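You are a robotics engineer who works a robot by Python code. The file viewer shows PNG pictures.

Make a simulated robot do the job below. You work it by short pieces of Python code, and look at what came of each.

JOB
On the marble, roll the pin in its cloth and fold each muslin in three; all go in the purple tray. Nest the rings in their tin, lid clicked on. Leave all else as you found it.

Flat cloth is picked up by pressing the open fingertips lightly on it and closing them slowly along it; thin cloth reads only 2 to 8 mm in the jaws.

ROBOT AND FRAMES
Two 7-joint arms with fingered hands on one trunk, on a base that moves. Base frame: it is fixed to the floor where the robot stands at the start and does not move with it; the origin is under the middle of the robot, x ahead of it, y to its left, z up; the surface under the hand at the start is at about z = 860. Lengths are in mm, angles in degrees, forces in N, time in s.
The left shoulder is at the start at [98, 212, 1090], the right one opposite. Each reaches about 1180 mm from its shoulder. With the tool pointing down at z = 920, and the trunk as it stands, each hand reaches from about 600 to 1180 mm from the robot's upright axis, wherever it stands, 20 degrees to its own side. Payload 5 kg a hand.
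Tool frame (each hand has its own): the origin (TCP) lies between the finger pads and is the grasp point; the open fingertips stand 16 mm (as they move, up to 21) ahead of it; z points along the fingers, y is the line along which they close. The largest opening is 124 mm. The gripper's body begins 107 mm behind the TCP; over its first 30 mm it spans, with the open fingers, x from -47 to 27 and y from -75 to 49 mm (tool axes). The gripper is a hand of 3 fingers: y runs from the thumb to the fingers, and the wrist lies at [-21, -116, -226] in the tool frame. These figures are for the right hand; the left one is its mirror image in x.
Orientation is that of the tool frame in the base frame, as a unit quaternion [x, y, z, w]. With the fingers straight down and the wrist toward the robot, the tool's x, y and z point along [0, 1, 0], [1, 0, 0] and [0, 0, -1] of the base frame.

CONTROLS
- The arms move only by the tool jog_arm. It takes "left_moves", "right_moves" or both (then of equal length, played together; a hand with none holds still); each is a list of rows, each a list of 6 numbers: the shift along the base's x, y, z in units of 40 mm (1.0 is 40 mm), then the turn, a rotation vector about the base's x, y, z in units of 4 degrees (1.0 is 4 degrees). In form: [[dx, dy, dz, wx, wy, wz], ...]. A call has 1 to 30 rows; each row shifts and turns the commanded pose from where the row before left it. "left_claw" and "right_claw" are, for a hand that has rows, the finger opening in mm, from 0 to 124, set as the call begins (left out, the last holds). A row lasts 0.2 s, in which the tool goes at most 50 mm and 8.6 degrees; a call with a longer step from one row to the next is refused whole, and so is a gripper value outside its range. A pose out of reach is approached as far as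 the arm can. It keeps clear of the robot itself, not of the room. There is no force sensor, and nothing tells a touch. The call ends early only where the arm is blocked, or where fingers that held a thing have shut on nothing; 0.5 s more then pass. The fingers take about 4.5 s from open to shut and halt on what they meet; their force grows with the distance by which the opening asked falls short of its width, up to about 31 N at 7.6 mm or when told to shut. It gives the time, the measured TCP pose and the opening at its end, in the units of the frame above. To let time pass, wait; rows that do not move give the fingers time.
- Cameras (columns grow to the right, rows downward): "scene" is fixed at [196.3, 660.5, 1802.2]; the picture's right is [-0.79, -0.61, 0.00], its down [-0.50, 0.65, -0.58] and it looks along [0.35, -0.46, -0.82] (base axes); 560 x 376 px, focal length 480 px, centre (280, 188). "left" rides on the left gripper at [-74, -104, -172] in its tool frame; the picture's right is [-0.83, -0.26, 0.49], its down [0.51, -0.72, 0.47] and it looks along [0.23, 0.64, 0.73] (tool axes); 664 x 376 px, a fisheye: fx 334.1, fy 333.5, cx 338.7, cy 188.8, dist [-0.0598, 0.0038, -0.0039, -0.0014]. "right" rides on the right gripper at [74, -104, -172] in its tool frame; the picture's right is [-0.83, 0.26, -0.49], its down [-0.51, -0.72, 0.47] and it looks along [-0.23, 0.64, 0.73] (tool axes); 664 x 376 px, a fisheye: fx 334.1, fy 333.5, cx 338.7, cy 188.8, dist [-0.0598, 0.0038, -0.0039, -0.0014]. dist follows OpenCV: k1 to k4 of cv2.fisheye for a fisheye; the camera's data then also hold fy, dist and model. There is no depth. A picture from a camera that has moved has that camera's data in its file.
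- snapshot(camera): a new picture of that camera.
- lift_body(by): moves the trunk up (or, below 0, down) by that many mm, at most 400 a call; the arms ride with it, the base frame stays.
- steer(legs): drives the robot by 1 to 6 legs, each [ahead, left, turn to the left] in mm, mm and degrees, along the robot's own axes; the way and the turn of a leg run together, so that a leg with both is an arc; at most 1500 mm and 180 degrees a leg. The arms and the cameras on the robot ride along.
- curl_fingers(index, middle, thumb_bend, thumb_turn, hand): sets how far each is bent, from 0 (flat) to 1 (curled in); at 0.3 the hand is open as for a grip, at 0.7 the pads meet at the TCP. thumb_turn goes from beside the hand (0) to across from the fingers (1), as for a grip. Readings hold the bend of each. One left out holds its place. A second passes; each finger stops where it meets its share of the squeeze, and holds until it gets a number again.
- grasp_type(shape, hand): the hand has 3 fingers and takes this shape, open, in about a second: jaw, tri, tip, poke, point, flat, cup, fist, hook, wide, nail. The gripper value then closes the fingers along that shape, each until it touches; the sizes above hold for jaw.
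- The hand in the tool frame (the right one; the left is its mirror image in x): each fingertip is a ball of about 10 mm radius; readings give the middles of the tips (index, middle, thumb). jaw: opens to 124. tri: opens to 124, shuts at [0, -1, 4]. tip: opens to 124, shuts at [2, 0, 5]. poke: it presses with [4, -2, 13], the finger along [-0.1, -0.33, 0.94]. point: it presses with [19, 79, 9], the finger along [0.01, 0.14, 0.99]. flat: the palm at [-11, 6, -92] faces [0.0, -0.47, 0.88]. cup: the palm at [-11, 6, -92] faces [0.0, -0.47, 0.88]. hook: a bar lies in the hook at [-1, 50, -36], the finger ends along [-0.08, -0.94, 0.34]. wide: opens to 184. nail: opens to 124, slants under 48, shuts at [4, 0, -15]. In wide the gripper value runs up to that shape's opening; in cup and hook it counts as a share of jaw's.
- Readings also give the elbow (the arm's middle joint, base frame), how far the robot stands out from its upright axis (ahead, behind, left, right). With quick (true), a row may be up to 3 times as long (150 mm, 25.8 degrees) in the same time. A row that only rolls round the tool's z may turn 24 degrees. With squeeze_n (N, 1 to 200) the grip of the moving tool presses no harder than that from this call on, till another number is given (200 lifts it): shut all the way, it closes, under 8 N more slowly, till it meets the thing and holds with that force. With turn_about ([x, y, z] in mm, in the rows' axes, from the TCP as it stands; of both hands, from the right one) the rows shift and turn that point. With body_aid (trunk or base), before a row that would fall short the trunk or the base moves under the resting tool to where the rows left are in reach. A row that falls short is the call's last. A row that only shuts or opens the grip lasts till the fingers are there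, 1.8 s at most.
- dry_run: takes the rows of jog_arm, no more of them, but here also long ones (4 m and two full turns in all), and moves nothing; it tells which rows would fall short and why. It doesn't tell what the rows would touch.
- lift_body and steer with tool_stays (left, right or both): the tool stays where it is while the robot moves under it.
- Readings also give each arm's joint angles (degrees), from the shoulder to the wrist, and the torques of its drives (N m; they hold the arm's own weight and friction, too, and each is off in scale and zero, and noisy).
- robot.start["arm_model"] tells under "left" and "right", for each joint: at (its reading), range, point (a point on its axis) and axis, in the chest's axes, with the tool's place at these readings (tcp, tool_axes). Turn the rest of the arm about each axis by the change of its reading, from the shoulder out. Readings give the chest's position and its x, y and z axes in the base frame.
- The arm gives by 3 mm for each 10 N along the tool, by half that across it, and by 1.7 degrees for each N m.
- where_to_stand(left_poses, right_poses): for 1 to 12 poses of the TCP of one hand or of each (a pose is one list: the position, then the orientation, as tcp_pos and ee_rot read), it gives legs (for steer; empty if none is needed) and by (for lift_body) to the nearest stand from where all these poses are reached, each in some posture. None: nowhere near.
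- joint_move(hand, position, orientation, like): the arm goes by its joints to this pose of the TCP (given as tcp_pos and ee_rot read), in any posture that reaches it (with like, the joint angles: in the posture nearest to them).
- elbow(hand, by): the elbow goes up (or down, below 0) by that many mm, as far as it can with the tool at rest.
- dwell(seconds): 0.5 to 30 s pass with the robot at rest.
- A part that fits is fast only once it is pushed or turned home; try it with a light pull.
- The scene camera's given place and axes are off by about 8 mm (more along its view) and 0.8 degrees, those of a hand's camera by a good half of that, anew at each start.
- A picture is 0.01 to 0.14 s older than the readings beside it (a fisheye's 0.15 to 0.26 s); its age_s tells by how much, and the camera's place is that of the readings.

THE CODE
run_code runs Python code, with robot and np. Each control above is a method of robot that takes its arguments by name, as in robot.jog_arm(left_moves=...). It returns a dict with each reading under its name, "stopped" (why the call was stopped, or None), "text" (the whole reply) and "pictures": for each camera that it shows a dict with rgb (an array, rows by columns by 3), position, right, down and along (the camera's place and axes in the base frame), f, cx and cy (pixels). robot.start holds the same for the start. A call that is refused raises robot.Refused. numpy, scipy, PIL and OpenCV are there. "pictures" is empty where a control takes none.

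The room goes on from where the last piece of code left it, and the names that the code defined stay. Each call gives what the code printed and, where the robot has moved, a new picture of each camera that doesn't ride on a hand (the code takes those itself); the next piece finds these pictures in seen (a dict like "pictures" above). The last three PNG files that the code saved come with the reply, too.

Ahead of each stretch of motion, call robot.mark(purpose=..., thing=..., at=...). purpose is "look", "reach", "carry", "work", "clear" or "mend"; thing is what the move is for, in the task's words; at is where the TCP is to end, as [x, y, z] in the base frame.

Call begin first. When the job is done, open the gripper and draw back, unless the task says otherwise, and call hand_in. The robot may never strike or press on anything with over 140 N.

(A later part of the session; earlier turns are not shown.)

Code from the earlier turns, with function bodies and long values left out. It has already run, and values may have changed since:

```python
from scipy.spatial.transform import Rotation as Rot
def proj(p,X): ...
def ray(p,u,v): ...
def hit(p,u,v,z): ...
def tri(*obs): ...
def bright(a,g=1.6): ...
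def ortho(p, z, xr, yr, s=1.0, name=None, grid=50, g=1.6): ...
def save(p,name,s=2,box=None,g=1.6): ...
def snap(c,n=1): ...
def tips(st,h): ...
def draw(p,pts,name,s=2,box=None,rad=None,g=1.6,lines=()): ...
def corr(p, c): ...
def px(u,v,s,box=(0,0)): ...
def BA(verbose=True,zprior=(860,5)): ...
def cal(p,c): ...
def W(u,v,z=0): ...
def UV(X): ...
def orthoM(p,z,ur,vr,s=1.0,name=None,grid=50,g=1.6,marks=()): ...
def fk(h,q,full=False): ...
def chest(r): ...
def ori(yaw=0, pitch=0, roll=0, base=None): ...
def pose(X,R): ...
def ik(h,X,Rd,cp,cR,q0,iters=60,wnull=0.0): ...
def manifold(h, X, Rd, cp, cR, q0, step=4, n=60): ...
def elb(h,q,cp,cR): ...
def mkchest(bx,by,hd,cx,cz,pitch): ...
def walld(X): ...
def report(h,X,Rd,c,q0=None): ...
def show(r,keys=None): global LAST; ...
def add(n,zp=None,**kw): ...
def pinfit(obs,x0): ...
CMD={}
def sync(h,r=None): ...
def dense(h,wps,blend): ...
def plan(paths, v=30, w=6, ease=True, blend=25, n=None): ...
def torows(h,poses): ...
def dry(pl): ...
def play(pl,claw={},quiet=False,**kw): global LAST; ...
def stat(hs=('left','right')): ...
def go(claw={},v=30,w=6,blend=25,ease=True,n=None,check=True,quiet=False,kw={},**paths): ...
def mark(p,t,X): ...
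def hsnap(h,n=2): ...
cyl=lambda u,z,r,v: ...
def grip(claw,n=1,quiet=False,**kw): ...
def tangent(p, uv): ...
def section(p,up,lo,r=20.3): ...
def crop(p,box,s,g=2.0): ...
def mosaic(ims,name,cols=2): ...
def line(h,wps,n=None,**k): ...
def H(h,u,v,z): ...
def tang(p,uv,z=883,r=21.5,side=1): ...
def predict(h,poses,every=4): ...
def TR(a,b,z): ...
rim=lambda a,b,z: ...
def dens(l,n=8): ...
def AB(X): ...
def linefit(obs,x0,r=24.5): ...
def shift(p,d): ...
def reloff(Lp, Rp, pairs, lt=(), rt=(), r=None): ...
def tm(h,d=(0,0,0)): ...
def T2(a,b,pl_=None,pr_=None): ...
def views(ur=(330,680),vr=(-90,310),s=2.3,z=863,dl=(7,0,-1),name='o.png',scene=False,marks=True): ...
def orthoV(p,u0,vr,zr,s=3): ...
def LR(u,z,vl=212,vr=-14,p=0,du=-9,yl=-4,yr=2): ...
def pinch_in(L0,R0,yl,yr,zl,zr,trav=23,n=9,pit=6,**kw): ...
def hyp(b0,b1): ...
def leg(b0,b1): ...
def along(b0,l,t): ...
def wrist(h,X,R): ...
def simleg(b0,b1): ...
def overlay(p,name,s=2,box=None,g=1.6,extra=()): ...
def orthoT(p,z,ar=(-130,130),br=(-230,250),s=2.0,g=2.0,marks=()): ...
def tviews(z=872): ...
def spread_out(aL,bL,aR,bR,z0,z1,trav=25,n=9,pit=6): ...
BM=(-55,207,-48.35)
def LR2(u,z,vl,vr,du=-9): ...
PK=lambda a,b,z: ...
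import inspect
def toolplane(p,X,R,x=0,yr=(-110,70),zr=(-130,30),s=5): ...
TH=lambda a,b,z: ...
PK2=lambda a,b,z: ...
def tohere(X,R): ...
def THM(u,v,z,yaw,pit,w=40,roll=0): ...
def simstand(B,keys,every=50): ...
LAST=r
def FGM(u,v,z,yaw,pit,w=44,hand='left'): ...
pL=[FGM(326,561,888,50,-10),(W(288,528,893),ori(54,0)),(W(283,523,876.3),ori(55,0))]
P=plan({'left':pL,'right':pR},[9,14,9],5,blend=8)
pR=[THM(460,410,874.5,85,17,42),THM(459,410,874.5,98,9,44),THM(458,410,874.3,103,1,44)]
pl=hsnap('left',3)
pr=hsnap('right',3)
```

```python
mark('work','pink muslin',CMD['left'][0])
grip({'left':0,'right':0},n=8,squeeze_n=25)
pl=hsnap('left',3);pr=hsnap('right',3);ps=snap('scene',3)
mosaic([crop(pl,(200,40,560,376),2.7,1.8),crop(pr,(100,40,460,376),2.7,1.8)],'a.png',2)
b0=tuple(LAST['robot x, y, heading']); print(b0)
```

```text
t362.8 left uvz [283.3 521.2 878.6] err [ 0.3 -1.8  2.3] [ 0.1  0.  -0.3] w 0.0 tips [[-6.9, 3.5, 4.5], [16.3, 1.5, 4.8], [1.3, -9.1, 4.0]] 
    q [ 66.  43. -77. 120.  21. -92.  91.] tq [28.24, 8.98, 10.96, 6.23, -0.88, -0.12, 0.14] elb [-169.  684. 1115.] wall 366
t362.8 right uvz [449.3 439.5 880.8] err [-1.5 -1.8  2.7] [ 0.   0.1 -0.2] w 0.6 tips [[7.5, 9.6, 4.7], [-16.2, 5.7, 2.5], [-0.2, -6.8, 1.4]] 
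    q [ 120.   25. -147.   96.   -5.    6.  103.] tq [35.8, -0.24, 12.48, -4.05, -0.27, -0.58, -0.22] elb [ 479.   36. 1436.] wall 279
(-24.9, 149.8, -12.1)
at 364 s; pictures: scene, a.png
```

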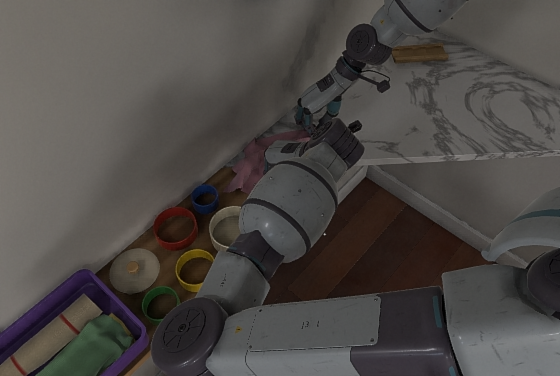

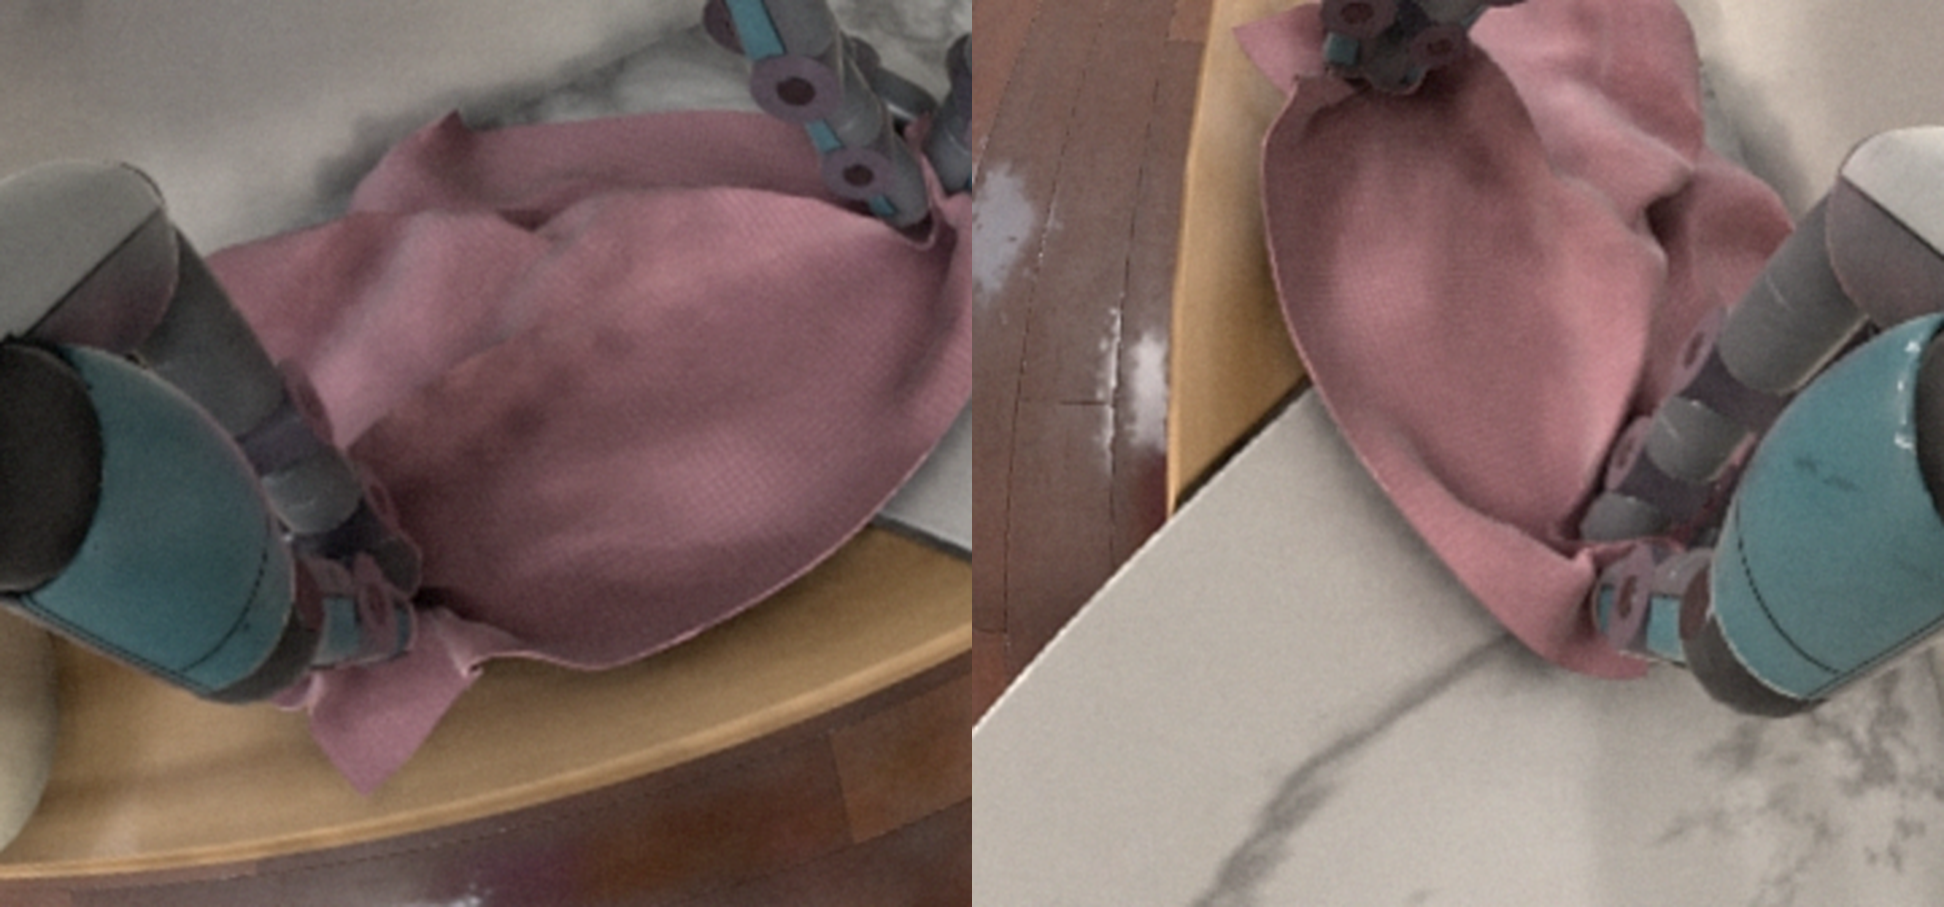

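```python
fM,RzM,_=hyp(BM,b0)
def here(X,R): return fM(X),RzM@R
tL=here(W(330,196,1130),ori(-28)); tR=here(W(338,4,1130),ori(20))
print(UV(tL[0]),UV(tR[0]),tL[0],tR[0])
pL=[(W(280,512,920),ori(52)),(W(262,490,1010),ori(36)),tL]
pR=[(W(442,428,922),ori(99)),(W(412,385,1010),ori(80)),tR]
P=plan({'left':pL,'right':pR},[14,24,24],6)
print(len(P['left']),dry(P)); predict('right',P['right'],2); predict('left',P['left'],4)
print([round(np.linalg.norm(a[0]-b[0])) for a,b in zip(P['left'],P['right'])])
```

```text
[ 233.   469.4 1130. ] [ 353.   319.3 1130. ] [ 505.60925691  137.85938622 1130.        ] [ 473.18475872  -51.55194374 1130.        ]
15 right hand would fall short: row 12, 13, 14, 15 (row 12: joint 6, 7 at its end (1 is at the shoulder); short by 14.0 mm and 2.0 degrees; another posture of the arm reaches the last pose; with body_aid the robot looks for a place from which the rows are in reach)
left fingertips at the last pose, as now bent (base frame): [[503.0, 130.0, 1126.0], [517.0, 149.0, 1126.0], [499.0, 144.0, 1127.0]]
right fingertips at the last pose, as now bent (base frame): [[481.0, -44.0, 1125.0], [481.0, -66.0, 1127.0], [466.0, -53.0, 1129.0]]
0 tcp [627. -44. 885.] e 0.0 q [ 121.   25. -147.   97.  -10.    6.  108.] elb [ 343. -334. 1440.] wall 278
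2 tcp [618. -45. 911.] e 0.0 q [ 124.   26. -147.  100.  -37.    5.  137.] elb [ 332. -342. 1462.] wall 270
4 tcp [600. -47. 945.] e 10.2 q [ 128.   29. -147.  105.  -67.    6.  172.] elb [ 312. -356. 1488.] wall 255
6 tcp [576. -50. 985.] e 38.6 q [ 132.   32. -147.  108.  -60.    8.  172.] elb [ 283. -375. 1513.] wall 234
8 tcp [ 550.  -52. 1025.] e 67.3 q [ 137.   36. -147.  111.  -55.   11.  172.] elb [ 251. -395. 1533.] wall 213
10 tcp [ 522.  -52. 1063.] e 96.0 q [ 141.   39. -147.  114.  -50.   14.  172.] elb [ 219. -412. 1548.] wall 193
12 tcp [ 494.  -52. 1101.] e 126.1 q [ 145.   42. -147.  116.  -46.   17.  172.] elb [ 187. -427. 1560.] wall 176
14 tcp [ 473.  -52. 1130.] e 149.9 q [ 148.   45. -147.  118.  -43.   19.  172.] elb [ 164. -437. 1566.] wall 165
0 tcp [577. 135. 883.] e 0.0 q [ 66.  43. -77. 121.  22. -92.  91.] elb [ 398.  583. 1117.] wall 367
4 tcp [561. 131. 943.] e 0.0 q [ 69.  45. -75. 127.  27. -93.  86.] elb [ 407.  594. 1144.] wall 359
8 tcp [ 536.  131. 1025.] e 0.0 q [ 75.  49. -72. 134.  37. -89.  73.] elb [ 411.  622. 1191.] wall 357
12 tcp [ 514.  136. 1101.] e 0.0 q [ 82.  54. -67. 137.  52. -82.  57.] elb [ 404.  651. 1239.] wall 365
14 tcp [ 506.  138. 1130.] e 0.0 q [ 84.  56. -65. 137.  59. -79.  50.] elb [ 402.  659. 1255.] wall 368
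[186, 185, 184, 183, 182, 182, 183, 183, 183, 184, 185, 187, 189, 191, 192]
at 367 s; pictures: scene
```

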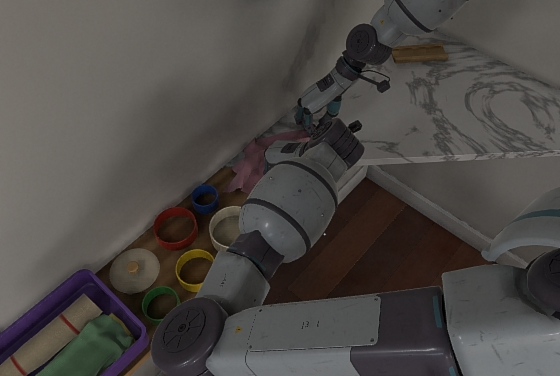

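```python
for w1,w2 in [(ori(92,10),ori(72,8)),(ori(95,14),ori(75,12)),(ori(90,6,-5),ori(72,4,-3)),(ori(90,10,6),ori(72,8,3))]:
    pL=[(W(281,517,905),ori(53)),(W(262,490,1000),ori(36)),tL]
    pR=[(W(446,434,905),w1),(W(414,388,1000),w2),tR]
    P=plan({'left':pL,'right':pR},[10,22,24],5)
    print(len(P['left']),dry(P)[:200]); predict('right',P['right'],2)
```

```text
16 every row is in reach
left fingertips at the last pose, as now bent (base frame): [[503.0, 131.0, 1125.0], [517.0, 149.0, 1125.0], [499.0, 144.0, 1126.0]]
right fingertips at the last pose, as now ben
0 tcp [628. -44. 883.] e 0.0 q [ 120.   26. -146.   97.   -5.    5.  102.] elb [ 339. -343. 1433.] wall 269
2 tcp [622. -45. 901.] e 0.0 q [ 119.   33. -142.  103.   -5.   -4.  102.] elb [ 308. -384. 1419.] wall 226
4 tcp [605. -47. 932.] e 0.0 q [ 123.   34. -144.  110.   -1.  -13.  105.] elb [ 293. -392. 1450.] wall 218
6 tcp [583. -49. 969.] e 0.0 q [ 130.   34. -147.  117.    8.  -21.  105.] elb [ 279. -389. 1492.] wall 219
8 tcp [ 560.  -51. 1006.] e 0.0 q [ 135.   35. -147.  124.   19.  -28.  103.] elb [ 259. -393. 1522.] wall 215
10 tcp [ 534.  -52. 1044.] e 0.0 q [ 141.   36. -147.  129.   30.  -32.   99.] elb [ 237. -393. 1557.] wall 214
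12 tcp [ 507.  -52. 1082.] e 0.0 q [ 147.   36. -147.  133.   41.  -35.   97.] elb [ 212. -387. 1593.] wall 218
14 tcp [ 480.  -52. 1120.] e 0.0 q [ 154.   35. -147.  136.   51.  -38.   95.] elb [ 184. -377. 1630.] wall 226
15 tcp [ 473.  -52. 1130.] e 0.0 q [ 156.   35. -147.  137.   54.  -38.   95.] elb [ 176. -374. 1640.] wall 229
16 every row is in reach
left fingertips at the last pose, as now bent (base frame): [[503.0, 131.0, 1125.0], [517.0, 149.0, 1125.0], [499.0, 144.0, 1126.0]]
right fingertips at the last pose, as now ben
0 tcp [628. -44. 882.] e 0.0 q [ 119.   27. -145.   97.   -6.    5.  102.] elb [ 336. -348. 1428.] wall 264
2 tcp [622. -45. 900.] e 0.0 q [ 115.   36. -137.  102.   -7.   -1.   99.] elb [ 292. -405. 1392.] wall 204
4 tcp [606. -47. 931.] e 0.0 q [ 118.   39. -138.  109.   -5.  -10.  101.] elb [ 271. -422. 1412.] wall 187
6 tcp [584. -49. 968.] e 0.0 q [ 126.   39. -143.  117.    2.  -19.  104.] elb [ 261. -419. 1459.] wall 189
8 tcp [ 561.  -51. 1005.] e 0.0 q [ 133.   38. -146.  124.    9.  -27.  106.] elb [ 249. -411. 1505.] wall 196
10 tcp [ 534.  -52. 1044.] e 0.0 q [ 140.   38. -147.  129.   23.  -31.  101.] elb [ 230. -405. 1545.] wall 201
12 tcp [ 507.  -52. 1082.] e 0.0 q [ 146.   37. -147.  133.   37.  -35.   98.] elb [ 209. -395. 1586.] wall 210
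14 tcp [ 480.  -52. 1120.] e 0.0 q [ 154.   35. -147.  137.   51.  -38.   96.] elb [ 184. -379. 1629.] wall 224
15 tcp [ 473.  -52. 1130.] e 0.0 q [ 156.   35. -147.  137.   54.  -38.   95.] elb [ 176. -374. 1640.] wall 229
16 right hand would fall short: row 13, 14, 15, 16 (row 13: joint 5, 6, 7 at its end (1 is at the shoulder); short by 12.0 mm and 2.0 degrees; another posture of the arm reaches the last pose; with body_
0 tcp [628. -44. 883.] e 0.0 q [ 121.   25. -147.   98.   -7.    3.  105.] elb [ 342. -337. 1438.] wall 276
2 tcp [622. -45. 901.] e 0.0 q [ 122.   28. -146.  105.    3.   -9.   98.] elb [ 325. -355. 1448.] wall 256
4 tcp [605. -47. 932.] e 0.0 q [ 126.   30. -147.  111.   10.  -17.   97.] elb [ 311. -362. 1476.] wall 248
6 tcp [583. -49. 969.] e 0.0 q [ 131.   31. -147.  117.   20.  -24.   95.] elb [ 291. -370. 1506.] wall 240
8 tcp [ 560.  -51. 1006.] e 0.0 q [ 136.   32. -147.  123.   28.  -29.   95.] elb [ 271. -374. 1537.] wall 235
10 tcp [ 534.  -52. 1044.] e 0.0 q [ 142.   33. -147.  128.   36.  -33.   95.] elb [ 245. -377. 1568.] wall 229
12 tcp [ 507.  -52. 1082.] e 0.0 q [ 147.   34. -147.  133.   43.  -35.   95.] elb [ 217. -378. 1600.] wall 227
14 tcp [ 480.  -52. 1120.] e 0.0 q [ 154.   35. -147.  136.   52.  -38.   95.] elb [ 185. -375. 1632.] wall 228
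15 tcp [ 473.  -52. 1130.] e 0.0 q [ 156.   35. -147.  137.   54.  -38.   95.] elb [ 176. -374. 1640.] wall 229
17 every row is in reach
left fingertips at the last pose, as now bent (base frame): [[503.0, 130.0, 1125.0], [517.0, 148.0, 1125.0], [499.0, 144.0, 1126.0]]
right fingertips at the last pose, as now ben
0 tcp [628. -44. 882.] e 0.0 q [ 120.   26. -146.   97.   -5.    6.  103.] elb [ 340. -342. 1431.] wall 270
2 tcp [623. -44. 896.] e 0.0 q [ 118.   32. -142.  100.   -3.    1.  104.] elb [ 312. -380. 1415.] wall 230
4 tcp [612. -46. 920.] e 0.0 q [ 120.   36. -141.  106.   -1.   -5.  106.] elb [ 291. -401. 1424.] wall 209
6 tcp [591. -48. 956.] e 0.0 q [ 127.   35. -146.  113.    4.  -14.  109.] elb [ 280. -397. 1472.] wall 212
8 tcp [570. -51. 992.] e 0.0 q [ 132.   36. -147.  120.   14.  -22.  105.] elb [ 262. -399. 1506.] wall 209
10 tcp [ 545.  -52. 1028.] e 0.0 q [ 138.   37. -147.  126.   26.  -28.  100.] elb [ 242. -400. 1538.] wall 207
12 tcp [ 519.  -52. 1065.] e 0.0 q [ 144.   37. -147.  131.   36.  -32.   97.] elb [ 220. -395. 1573.] wall 210
14 tcp [ 493.  -52. 1102.] e 0.0 q [ 150.   36. -147.  135.   46.  -36.   96.] elb [ 197. -385. 1610.] wall 219
16 tcp [ 473.  -52. 1130.] e 0.0 q [ 156.   35. -147.  137.   54.  -38.   95.] elb [ 176. -374. 1640.] wall 229
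at 369 s; pictures: scene
```

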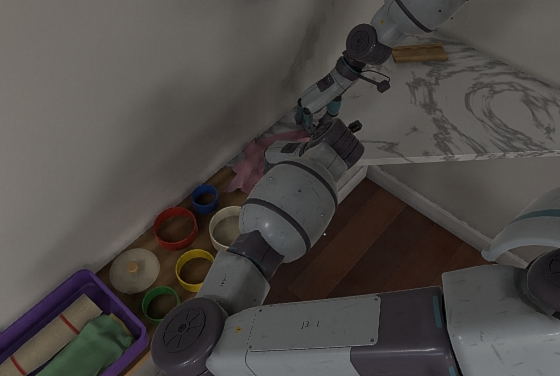

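```python
mark('carry','pink muslin',tL[0])
go(left=[(W(281,517,905),ori(53)),(W(266,496,980),ori(40))],right=[(W(446,434,905),ori(93,12)),(W(421,398,980),ori(76,10))],v=[10,22],w=5)
pl=hsnap('left',2);pr=hsnap('right',2)
mosaic([crop(pl,(200,0,600,376),2.4,1.8),crop(pr,(60,0,460,376),2.4,1.8)],'a.png',2)
```

```text
t371.3 left uvz [265.8 494.7 980.2] err [-0.2 -1.3  0.2] [-0.1  0.   0.2] w 0.0 tips [[-6.9, 3.5, 4.5], [16.3, 1.5, 4.8], [1.3, -9.1, 4.0]] 
    q [ 72.  47. -74. 131.  31. -91.  80.] tq [29.6, 8.73, 13.05, 5.08, -1.19, 0.46, 0.23] elb [-182.  710. 1164.] wall 358
t371.3 right uvz [419.8 398.3 980.7] err [-1.2  0.3  0.7] [0.2 0.  0.2] w 0.3 tips [[6.0, 10.3, 5.6], [-16.2, 5.7, 2.5], [-1.9, -7.2, 2.5]] 
    q [ 129.   37. -145.  120.   10.  -24.  102.] tq [32.01, -3.52, 14.92, -0.45, -0.62, -0.24, 0.08] elb [ 480.  -71. 1484.] wall 202
at 372 s; pictures: scene, a.png
```

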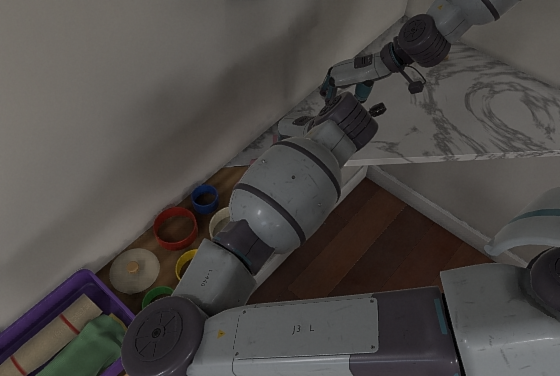

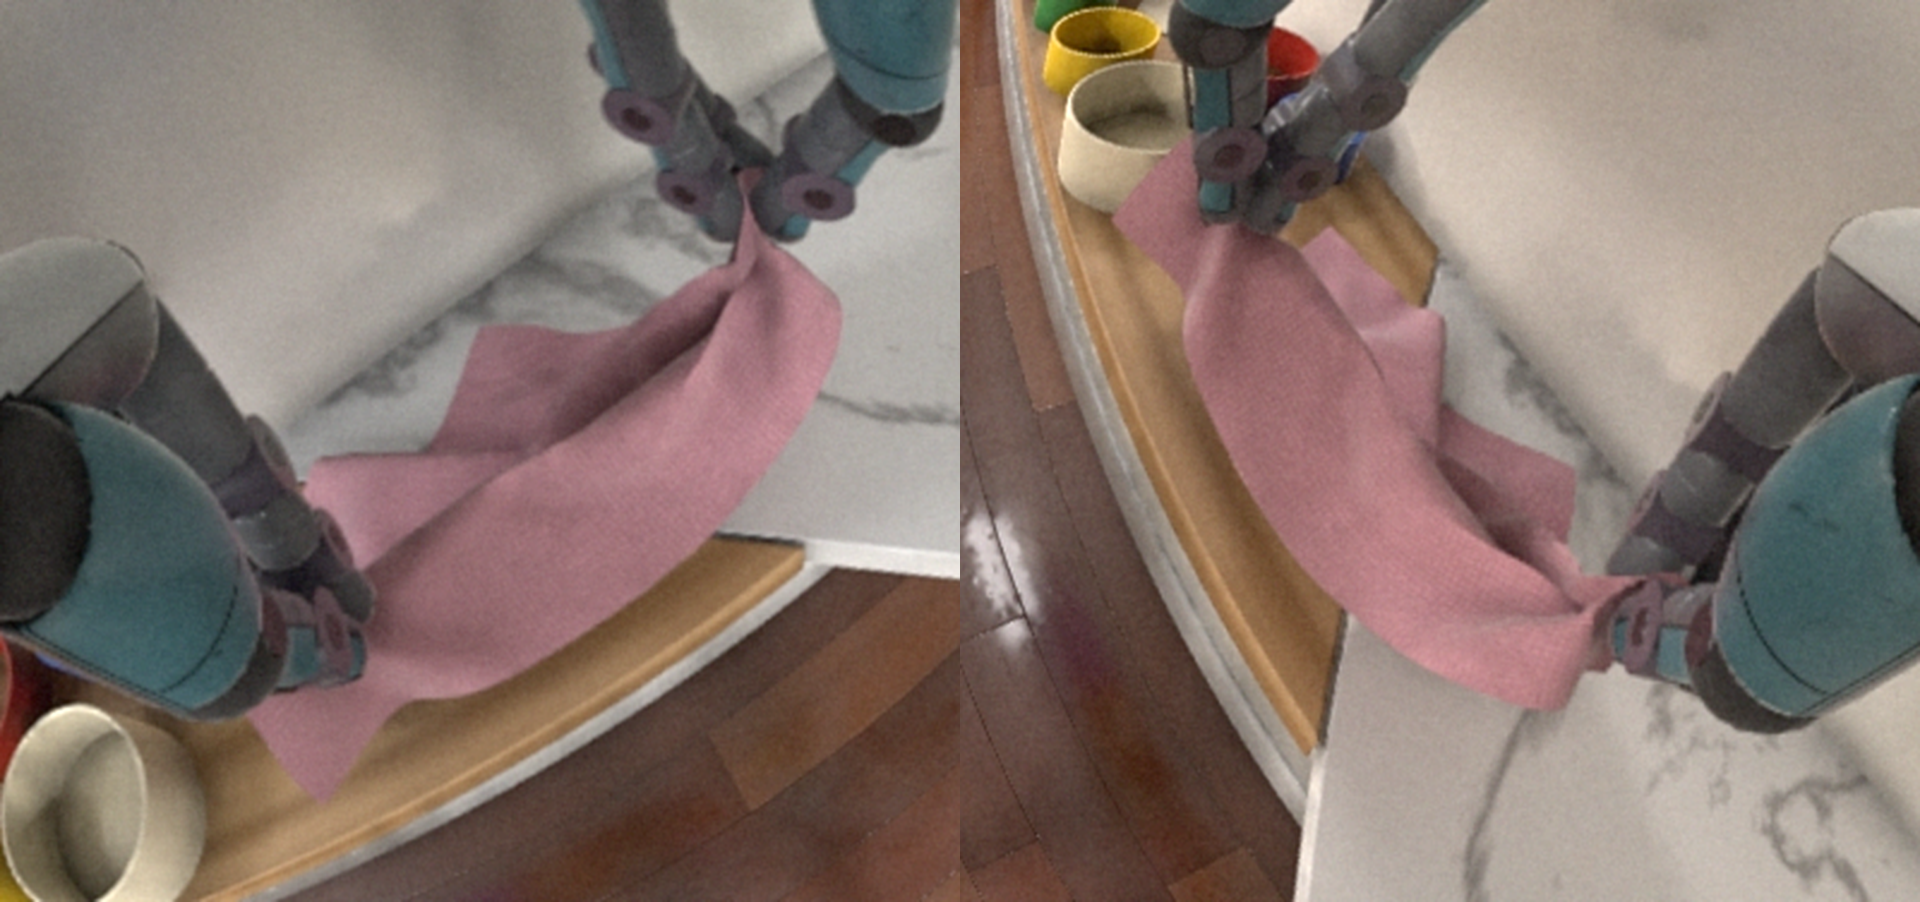

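```python
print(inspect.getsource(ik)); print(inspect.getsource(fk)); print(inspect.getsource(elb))
from scipy.optimize import least_squares
def ik_elb(h,X,R,cc,q0,ez):
    def res(q):
        Xf,Rf=fk(h,q,*cc)[:2]
        return np.r_[Xf-X,200*Rot.from_matrix(Rf@R.T).as_rotvec(),elb(h,q,*cc)[2]-ez]
    s=least_squares(res,q0); return s.x,np.linalg.norm(s.fun)
cc=chest(LAST); q=np.array(LAST['right_joint angles'],float)
for ez in range(1480,1100,-50):
    q,e=ik_elb('right',*CMD['right'],cc,q,ez); E=elb('right',q,*cc); print(ez,q.round(),round(e,1),E.round(),round(walld(E)))
q=np.array([156,35,-147,137,54,-38,95.])
for ez in range(1640,1200,-50):
    q,e=ik_elb('right',*tR,cc,q,ez); E=elb('right',q,*cc); print(ez,q.round(),round(e,1),E.round(),round(walld(E)))
```

```text
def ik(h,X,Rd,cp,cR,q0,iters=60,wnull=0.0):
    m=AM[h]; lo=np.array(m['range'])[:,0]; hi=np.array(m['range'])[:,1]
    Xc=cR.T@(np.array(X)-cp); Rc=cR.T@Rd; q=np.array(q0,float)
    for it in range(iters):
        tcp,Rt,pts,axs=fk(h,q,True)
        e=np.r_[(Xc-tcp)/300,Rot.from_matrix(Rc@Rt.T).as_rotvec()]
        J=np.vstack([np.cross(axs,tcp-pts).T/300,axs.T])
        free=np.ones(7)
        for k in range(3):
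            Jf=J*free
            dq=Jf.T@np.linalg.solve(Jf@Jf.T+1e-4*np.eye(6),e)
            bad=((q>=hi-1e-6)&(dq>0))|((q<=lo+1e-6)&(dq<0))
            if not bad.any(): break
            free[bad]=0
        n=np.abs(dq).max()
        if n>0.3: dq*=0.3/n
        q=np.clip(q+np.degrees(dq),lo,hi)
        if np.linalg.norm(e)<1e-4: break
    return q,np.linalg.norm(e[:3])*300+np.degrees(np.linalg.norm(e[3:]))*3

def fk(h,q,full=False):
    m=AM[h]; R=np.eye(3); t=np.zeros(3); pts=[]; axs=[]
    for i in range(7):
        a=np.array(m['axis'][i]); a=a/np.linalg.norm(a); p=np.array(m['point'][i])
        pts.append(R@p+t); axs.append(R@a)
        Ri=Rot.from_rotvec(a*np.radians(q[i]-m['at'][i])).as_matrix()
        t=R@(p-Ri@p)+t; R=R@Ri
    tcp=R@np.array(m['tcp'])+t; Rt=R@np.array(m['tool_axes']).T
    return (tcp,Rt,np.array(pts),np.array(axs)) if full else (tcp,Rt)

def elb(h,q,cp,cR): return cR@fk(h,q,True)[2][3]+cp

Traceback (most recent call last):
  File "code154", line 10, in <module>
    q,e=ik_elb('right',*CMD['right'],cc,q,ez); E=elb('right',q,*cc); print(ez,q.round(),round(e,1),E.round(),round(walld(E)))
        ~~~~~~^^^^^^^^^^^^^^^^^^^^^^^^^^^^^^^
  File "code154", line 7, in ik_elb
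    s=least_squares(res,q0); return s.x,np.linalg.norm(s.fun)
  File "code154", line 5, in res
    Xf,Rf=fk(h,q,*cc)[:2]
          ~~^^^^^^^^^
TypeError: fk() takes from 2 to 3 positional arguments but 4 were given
at 372 s; pictures: none, as the robot has not moved
```

```python
def ik_elb(h,X,R,cc,q0,ez):
    cp,cR=cc
    def res(q):
        Xf,Rf=fk(h,q); Xf=cR@Xf+cp; Rf=cR@Rf
        return np.r_[Xf-X,200*Rot.from_matrix(Rf@R.T).as_rotvec(),elb(h,q,*cc)[2]-ez]
    s=least_squares(res,q0); return s.x,np.linalg.norm(s.fun)
cc=chest(LAST); q=np.array(LAST['right_joint angles'],float)
for ez in range(1480,1100,-50):
    q,e=ik_elb('right',*CMD['right'],cc,q,ez); E=elb('right',q,*cc); print(ez,q.round(),round(e,1),E.round(),round(walld(E)))
q=np.array([156,35,-147,137,54,-38,95.])
for ez in range(1640,1150,-50):
    q,e=ik_elb('right',*tR,cc,q,ez); E=elb('right',q,*cc); print(ez,q.round(),round(e,1),E.round(),round(walld(E)))
```

```text
1480 [ 129.   38. -144.  120.   12.  -25.  100.] 0.0 [ 264. -409. 1480.] 199
1430 [ 122.   44. -134.  120.   25.  -27.   82.] 0.0 [ 242. -442. 1430.] 165
1380 [ 114.   48. -123.  120.   33.  -31.   67.] 0.0 [ 222. -464. 1380.] 142
1330 [ 104.   51. -111.  120.   38.  -36.   57.] 0.0 [ 204. -477. 1330.] 128
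1280 [ 94.  53. -99. 120.  42. -40.  48.] 0.0 [ 186. -482. 1280.] 122
1230 [ 83.  53. -85. 120.  44. -45.  40.] 0.0 [ 170. -479. 1230.] 123
1180 [ 72.  52. -72. 120.  45. -50.  33.] 0.0 [ 155. -470. 1180.] 132
1130 [ 62.  49. -60. 120.  45. -55.  26.] 0.0 [ 141. -452. 1130.] 149
1640 [ 156.   35. -147.  137.   54.  -38.   95.] 0.0 [ 177. -374. 1640.] 229
1590 [ 149.   41. -139.  137.   57.  -45.   88.] 0.0 [ 176. -416. 1590.] 187
1540 [ 142.   47. -131.  137.   58.  -52.   82.] 0.0 [ 175. -446. 1540.] 157
1490 [ 134.   51. -121.  137.   59.  -58.   78.] 0.0 [ 175. -467. 1490.] 135
1440 [ 125.   53. -110.  137.   59.  -64.   74.] 0.0 [ 175. -482. 1440.] 121
1390 [114.  55. -99. 137.  58. -70.  70.] 0.0 [ 176. -490. 1390.] 113
1340 [103.  55. -87. 137.  58. -75.  66.] 0.0 [ 177. -491. 1340.] 112
1290 [ 93.  54. -75. 137.  56. -81.  62.] 0.0 [ 179. -487. 1290.] 116
1240 [ 83.  52. -64. 137.  55. -87.  58.] 0.0 [ 181. -476. 1240.] 127
1190 [ 74.  49. -54. 137.  53. -92.  54.] 0.0 [ 183. -459. 1190.] 144
at 372 s; pictures: none, as the robot has not moved
```

```python
r=robot.elbow(hand='right',by=-150); LAST=r; print(r['stopped']); stat(['right'])
tL=here(W(325,226,1115),ori(-28)); tR=here(W(333,32,1115),ori(20))
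P=plan({'left':[tL],'right':[tR]},22,5)
print(dry(P)[:150]); predict('right',P['right'],3); predict('left',P['left'],5)
```

```text
None
t376.6 right uvz [420.5 397.3 981.3] err [-0.5 -0.7  1.3] [-0.1  0.1  0.1] w 0.3 tips [[6.0, 10.3, 5.6], [-16.2, 5.7, 2.5], [-1.9, -7.2, 2.5]] 
    q [ 107.   51. -115.  120.   38.  -34.   59.] tq [28.63, 0.02, 18.29, 2.69, -0.75, 0.9, -0.03] elb [ 492. -160. 1344.] wall 131
every row is in reach
left fingertips at the last pose, as now bent (base frame): [[504.0, 161.0, 1110.0], [518.0, 179.0, 1111.0], [500.0, 175.0, 1111
0 tcp [571. -48. 988.] e 0.0 q [ 107.   51. -114.  121.   38.  -37.   60.] elb [ 207. -475. 1347.] wall 130
3 tcp [ 532.  -38. 1039.] e 0.0 q [ 112.   51. -112.  129.   43.  -50.   67.] elb [ 203. -477. 1375.] wall 128
6 tcp [ 493.  -28. 1090.] e 0.0 q [ 117.   50. -109.  135.   51.  -61.   74.] elb [ 205. -472. 1407.] wall 133
8 tcp [ 474.  -23. 1115.] e 0.0 q [ 120.   50. -108.  137.   56.  -67.   77.] elb [ 208. -467. 1425.] wall 138
0 tcp [545. 133. 988.] e 0.0 q [ 72.  48. -74. 131.  32. -90.  78.] elb [ 406.  615. 1171.] wall 361
5 tcp [ 520.  157. 1073.] e 0.0 q [ 79.  57. -69. 137.  48. -80.  59.] elb [ 386.  669. 1232.] wall 384
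8 tcp [ 507.  168. 1115.] e 0.0 q [ 82.  61. -66. 138.  59. -75.  48.] elb [ 373.  691. 1260.] wall 398
at 377 s; pictures: scene
```

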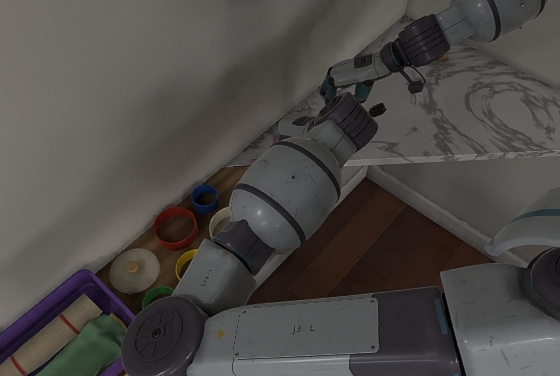

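```python
play(P)
b0=tuple(LAST['robot x, y, heading']); simleg(b0,BM)
pl=hsnap('left',2);pr=hsnap('right',2)
mosaic([crop(pl,(200,0,600,376),2.4,1.8),crop(pr,(60,0,460,376),2.4,1.8)],'a.png',2)
```

```text
t382.2 left uvz [ 210.9  490.2 1115.2] err [-0.3 -0.4  0.2] [-0.1 -0.3 -0.2] w 0.0 tips [[-6.9, 3.5, 4.5], [16.3, 1.5, 4.8], [1.3, -9.1, 4.0]] 
    q [ 82.  61. -65. 138.  59. -75.  48.] tq [26.51, 7.35, 12.66, -0.51, -0.82, 1.08, 0.33] elb [-270.  738. 1258.] wall 400
t382.2 right uvz [ 331.3  338.  1115.1] err [-1.1 -0.9  0.1] [ 0.  -0.2  0.1] w 0.3 tips [[6.0, 10.3, 5.6], [-16.2, 5.7, 2.5], [-1.9, -7.2, 2.5]] 
    q [ 120.   50. -108.  138.   56.  -67.   77.] tq [26.67, -2.58, 16.93, -0.65, -1.11, 0.54, -0.09] elb [ 487. -155. 1424.] wall 138
leg [-55.9  34.9 -36.2]
[-25. 150. -12.] left tcp [ 507.  168. 1115.] wr 315 el 400 | right tcp [ 474.  -23. 1115.] wr 365 el 138 |
[-32. 158. -18.] left tcp [ 499.  120. 1115.] wr 311 el 350 | right tcp [ 446.  -67. 1115.] wr 395 el 121 |
[-39. 167. -24.] left tcp [ 485.   73. 1115.] wr 311 el 304 | right tcp [ 413. -107. 1115.] wr 428 el 111 |
[-44. 176. -30.] left tcp [ 467.   28. 1115.] wr 316 el 263 | right tcp [ 376. -144. 1115.] wr 464 el 109 |
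[-49. 186. -36.] left tcp [ 444.  -15. 1115.] wr 325 el 227 | right tcp [ 335. -176. 1115.] wr 441 el 115 |
[-53. 196. -42.] left tcp [ 416.  -55. 1115.] wr 338 el 195 | right tcp [ 292. -204. 1115.] wr 423 el 129 |
[-55. 207. -48.] left tcp [ 385.  -93. 1115.] wr 355 el 170 | right tcp [ 245. -227. 1115.] wr 409 el 151 |
at 383 s; pictures: scene, a.png
```

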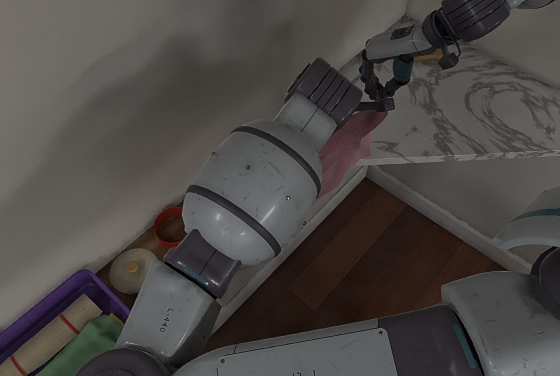

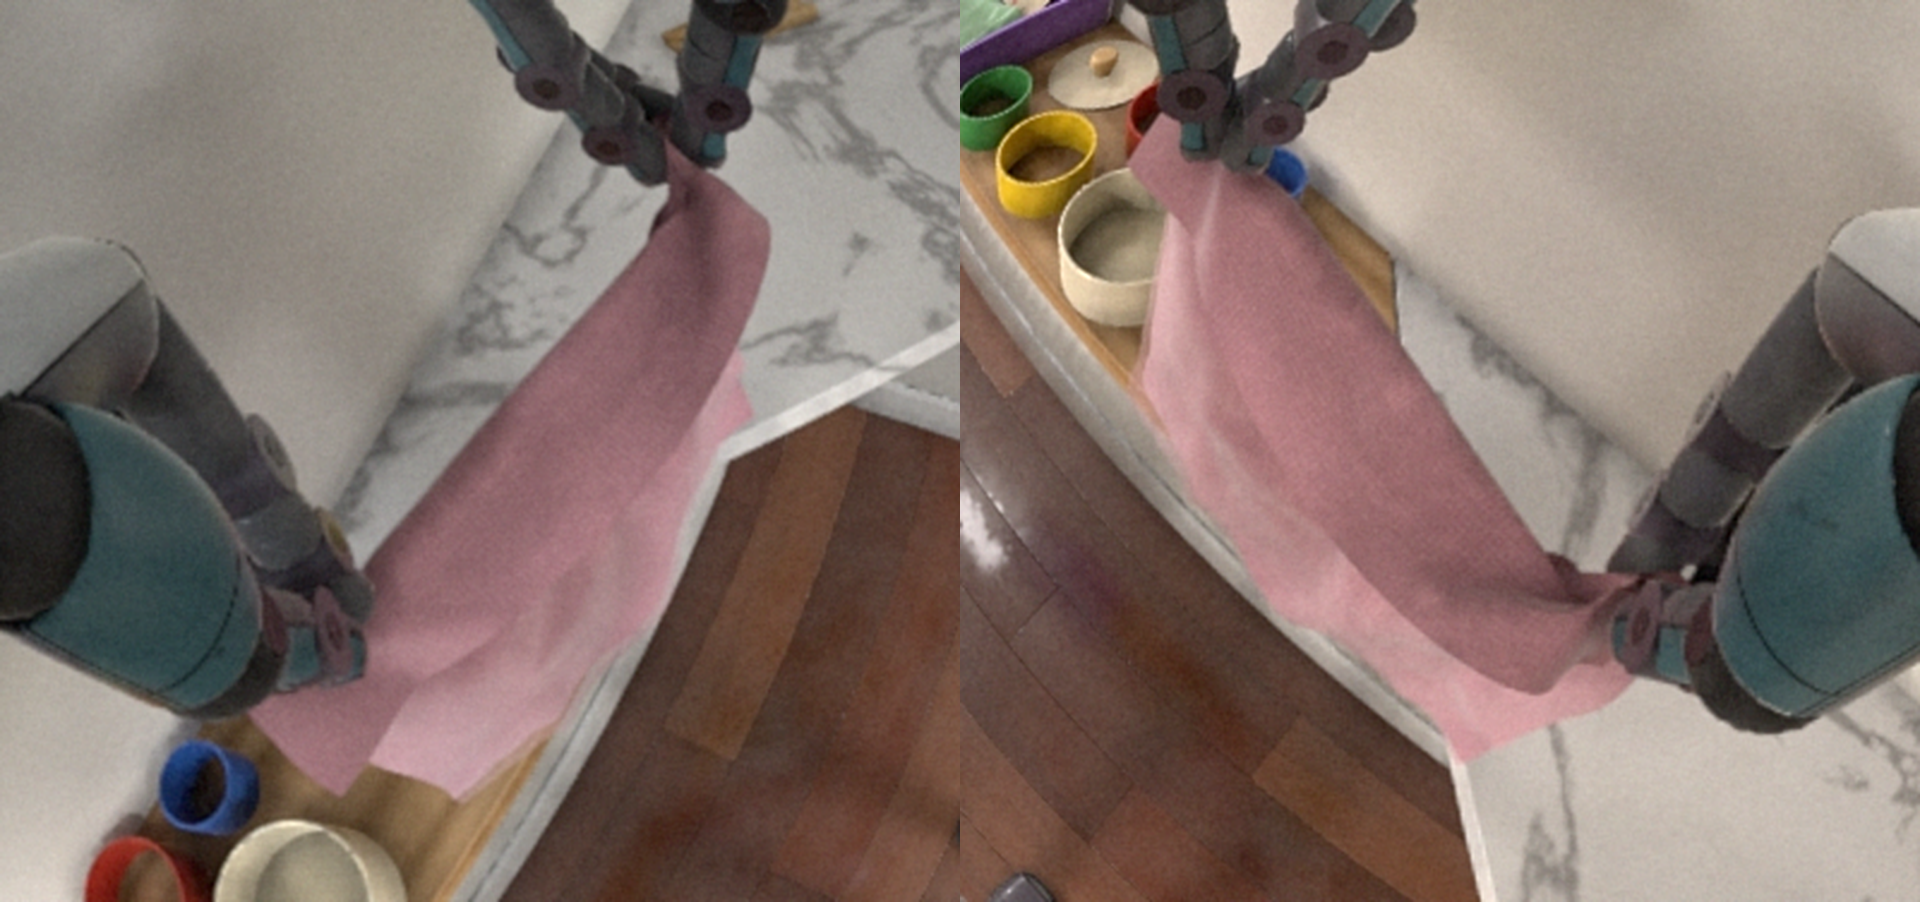

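```python
bm=(-40,203,-21)
mark('carry','pink muslin',W(325,226,1115))
r=robot.steer(legs=[leg(b0,bm),leg(bm,BM)]); LAST=r; sync('left'); sync('right'); print(r['stopped'],r['robot x, y, heading']); stat()
pl=hsnap('left',2);pr=hsnap('right',2);ps=snap('scene',3)
mosaic([crop(pl,(200,0,600,376),2.4,1.8),crop(pr,(60,0,460,376),2.4,1.8)],'a.png',2)
save(ps,'s.png',4,(260,40,560,260))
```

```text
None [-55.4, 212.5, -48.6]
t385.6 left uvz [ 324.3  224.9 1115.4] err [0. 0. 0.] [-0. -0.  0.] w 0.0 tips [[-6.9, 3.5, 4.5], [16.3, 1.5, 4.8], [1.3, -9.1, 4.0]] 
    q [ 82.  61. -65. 138.  59. -75.  48.] tq [26.91, 7.86, 12.79, 0.3, -0.85, 1.17, 0.18] elb [  86.  708. 1258.] wall 169
t385.6 right uvz [ 331.6   31.3 1115.6] err [0. 0. 0.] [0. 0. 0.] w 0.3 tips [[6.0, 10.3, 5.6], [-16.2, 5.7, 2.5], [-1.9, -7.2, 2.5]] 
    q [ 120.   50. -108.  138.   56.  -67.   77.] tq [26.34, -2.32, 16.71, -0.78, -1.18, 0.34, -0.08] elb [ 165. -458. 1424.] wall 151
at 387 s; pictures: scene, a.png, s.png
```

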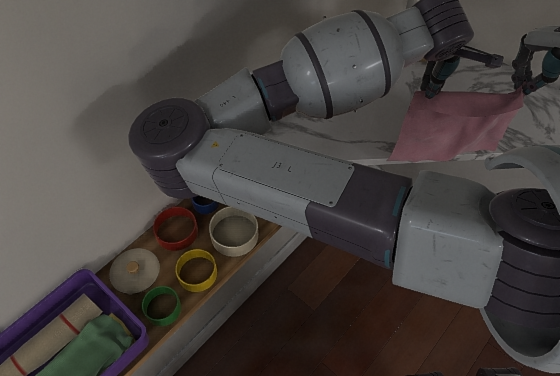

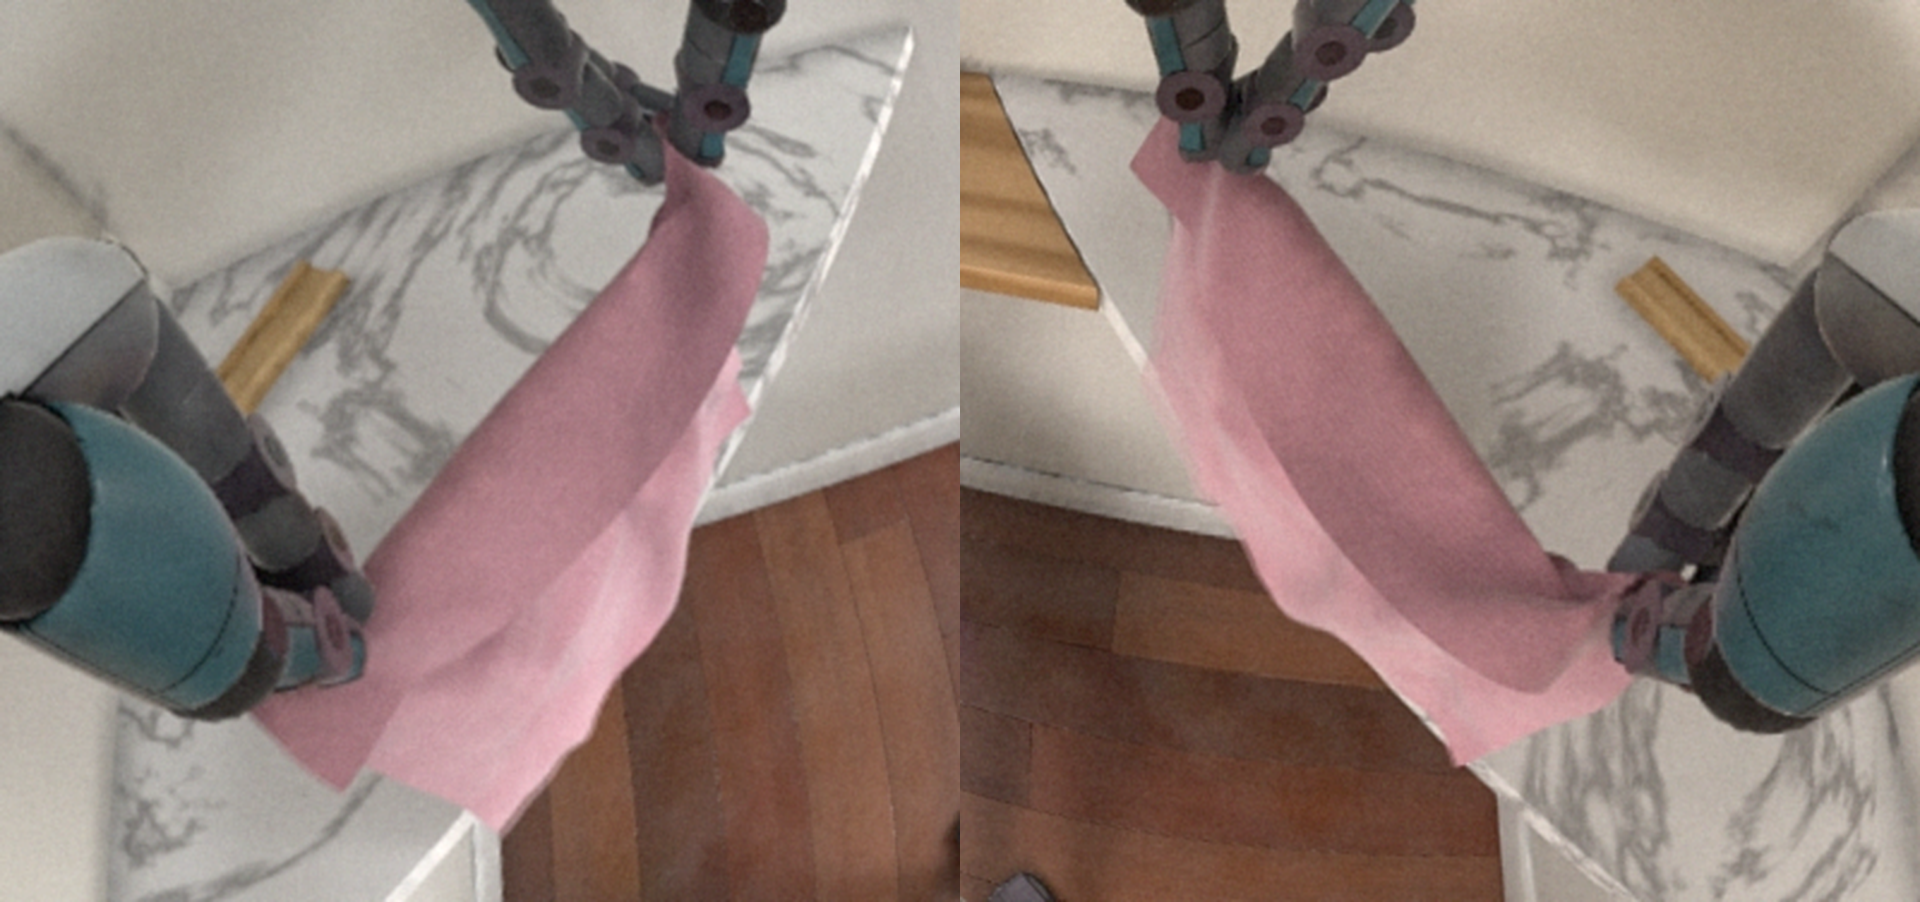

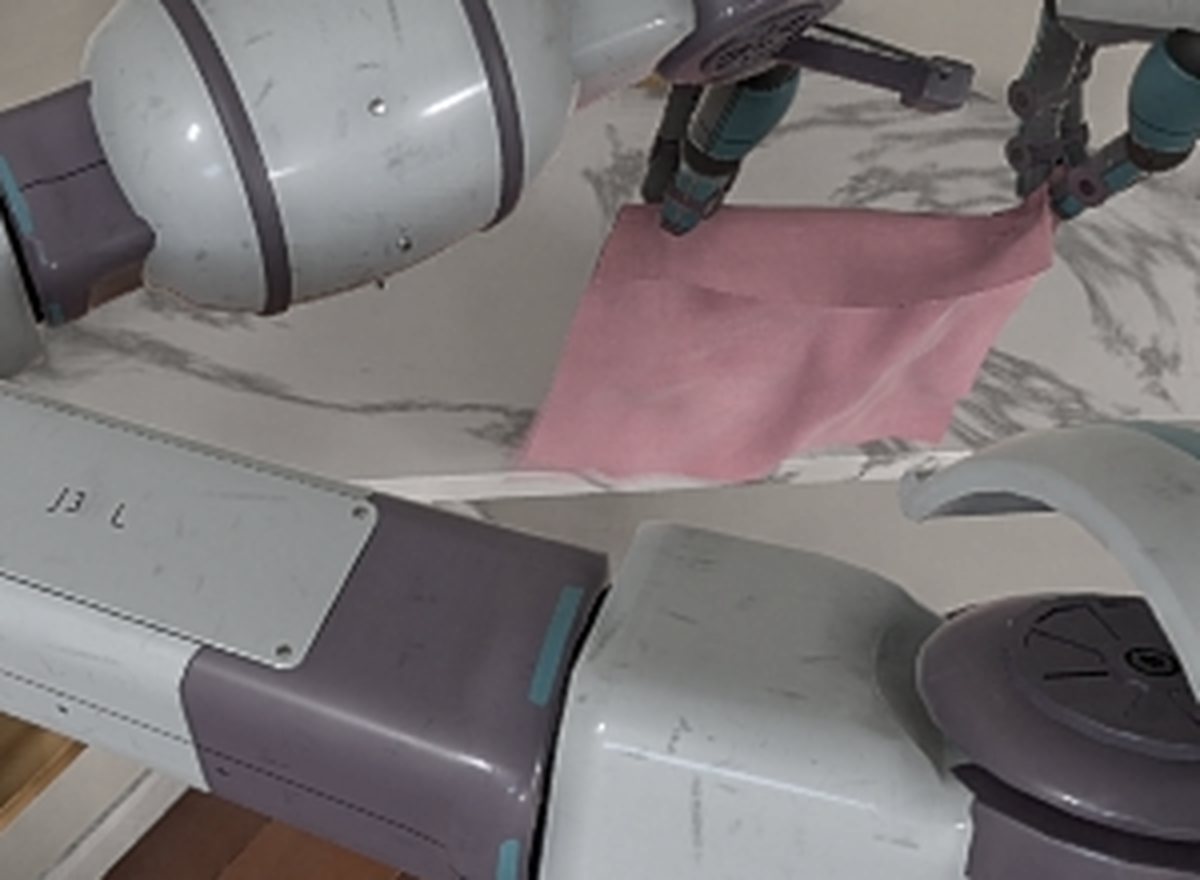

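```python
import linecache
ks=[k for k in linecache.cache if str(k).startswith('code')]
ks.sort(key=lambda k:int(str(k)[4:]) if str(k)[4:].isdigit() else 0)
print(len(ks),ks[0],ks[-1])
idx=[i for i,k in enumerate(ks) if '605' in ''.join(linecache.getlines(k)) and 'muslin' in ''.join(linecache.getlines(k))]
print(idx)
shown=set()
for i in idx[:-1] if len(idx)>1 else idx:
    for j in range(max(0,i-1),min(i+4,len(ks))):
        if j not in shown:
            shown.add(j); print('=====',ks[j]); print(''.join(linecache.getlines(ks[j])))
```

```text
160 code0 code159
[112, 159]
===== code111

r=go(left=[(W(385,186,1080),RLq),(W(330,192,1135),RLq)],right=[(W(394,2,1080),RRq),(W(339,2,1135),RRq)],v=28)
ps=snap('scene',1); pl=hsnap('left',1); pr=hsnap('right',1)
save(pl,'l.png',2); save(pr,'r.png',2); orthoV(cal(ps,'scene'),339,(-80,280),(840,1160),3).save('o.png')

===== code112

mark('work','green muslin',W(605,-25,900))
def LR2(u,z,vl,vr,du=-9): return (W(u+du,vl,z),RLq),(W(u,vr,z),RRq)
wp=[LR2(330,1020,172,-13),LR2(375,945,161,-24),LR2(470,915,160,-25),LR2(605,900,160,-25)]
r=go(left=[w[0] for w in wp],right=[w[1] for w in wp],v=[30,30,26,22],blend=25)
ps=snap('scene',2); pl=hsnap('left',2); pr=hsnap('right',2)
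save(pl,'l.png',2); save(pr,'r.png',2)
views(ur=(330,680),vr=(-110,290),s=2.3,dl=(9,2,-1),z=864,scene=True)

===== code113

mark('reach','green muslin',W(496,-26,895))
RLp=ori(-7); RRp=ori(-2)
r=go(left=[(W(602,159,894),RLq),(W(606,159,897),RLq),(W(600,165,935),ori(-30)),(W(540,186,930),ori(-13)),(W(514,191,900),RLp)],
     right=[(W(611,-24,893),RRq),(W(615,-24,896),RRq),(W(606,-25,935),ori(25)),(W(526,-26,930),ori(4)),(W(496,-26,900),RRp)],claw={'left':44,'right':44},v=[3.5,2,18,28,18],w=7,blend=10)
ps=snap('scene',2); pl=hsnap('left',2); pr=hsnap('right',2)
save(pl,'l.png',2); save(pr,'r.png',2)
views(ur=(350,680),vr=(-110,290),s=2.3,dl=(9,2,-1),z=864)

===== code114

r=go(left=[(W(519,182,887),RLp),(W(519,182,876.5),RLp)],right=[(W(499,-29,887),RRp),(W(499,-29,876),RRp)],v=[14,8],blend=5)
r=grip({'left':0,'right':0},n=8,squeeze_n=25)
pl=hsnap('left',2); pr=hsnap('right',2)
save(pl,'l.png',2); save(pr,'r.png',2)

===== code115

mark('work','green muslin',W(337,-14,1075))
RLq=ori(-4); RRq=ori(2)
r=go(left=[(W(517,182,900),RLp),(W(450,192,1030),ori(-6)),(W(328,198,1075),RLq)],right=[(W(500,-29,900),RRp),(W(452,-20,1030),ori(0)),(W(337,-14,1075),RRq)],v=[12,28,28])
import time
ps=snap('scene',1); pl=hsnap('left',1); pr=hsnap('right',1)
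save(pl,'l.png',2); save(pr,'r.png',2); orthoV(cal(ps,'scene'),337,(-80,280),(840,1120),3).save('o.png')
at 387 s; pictures: none, as the robot has not moved
```

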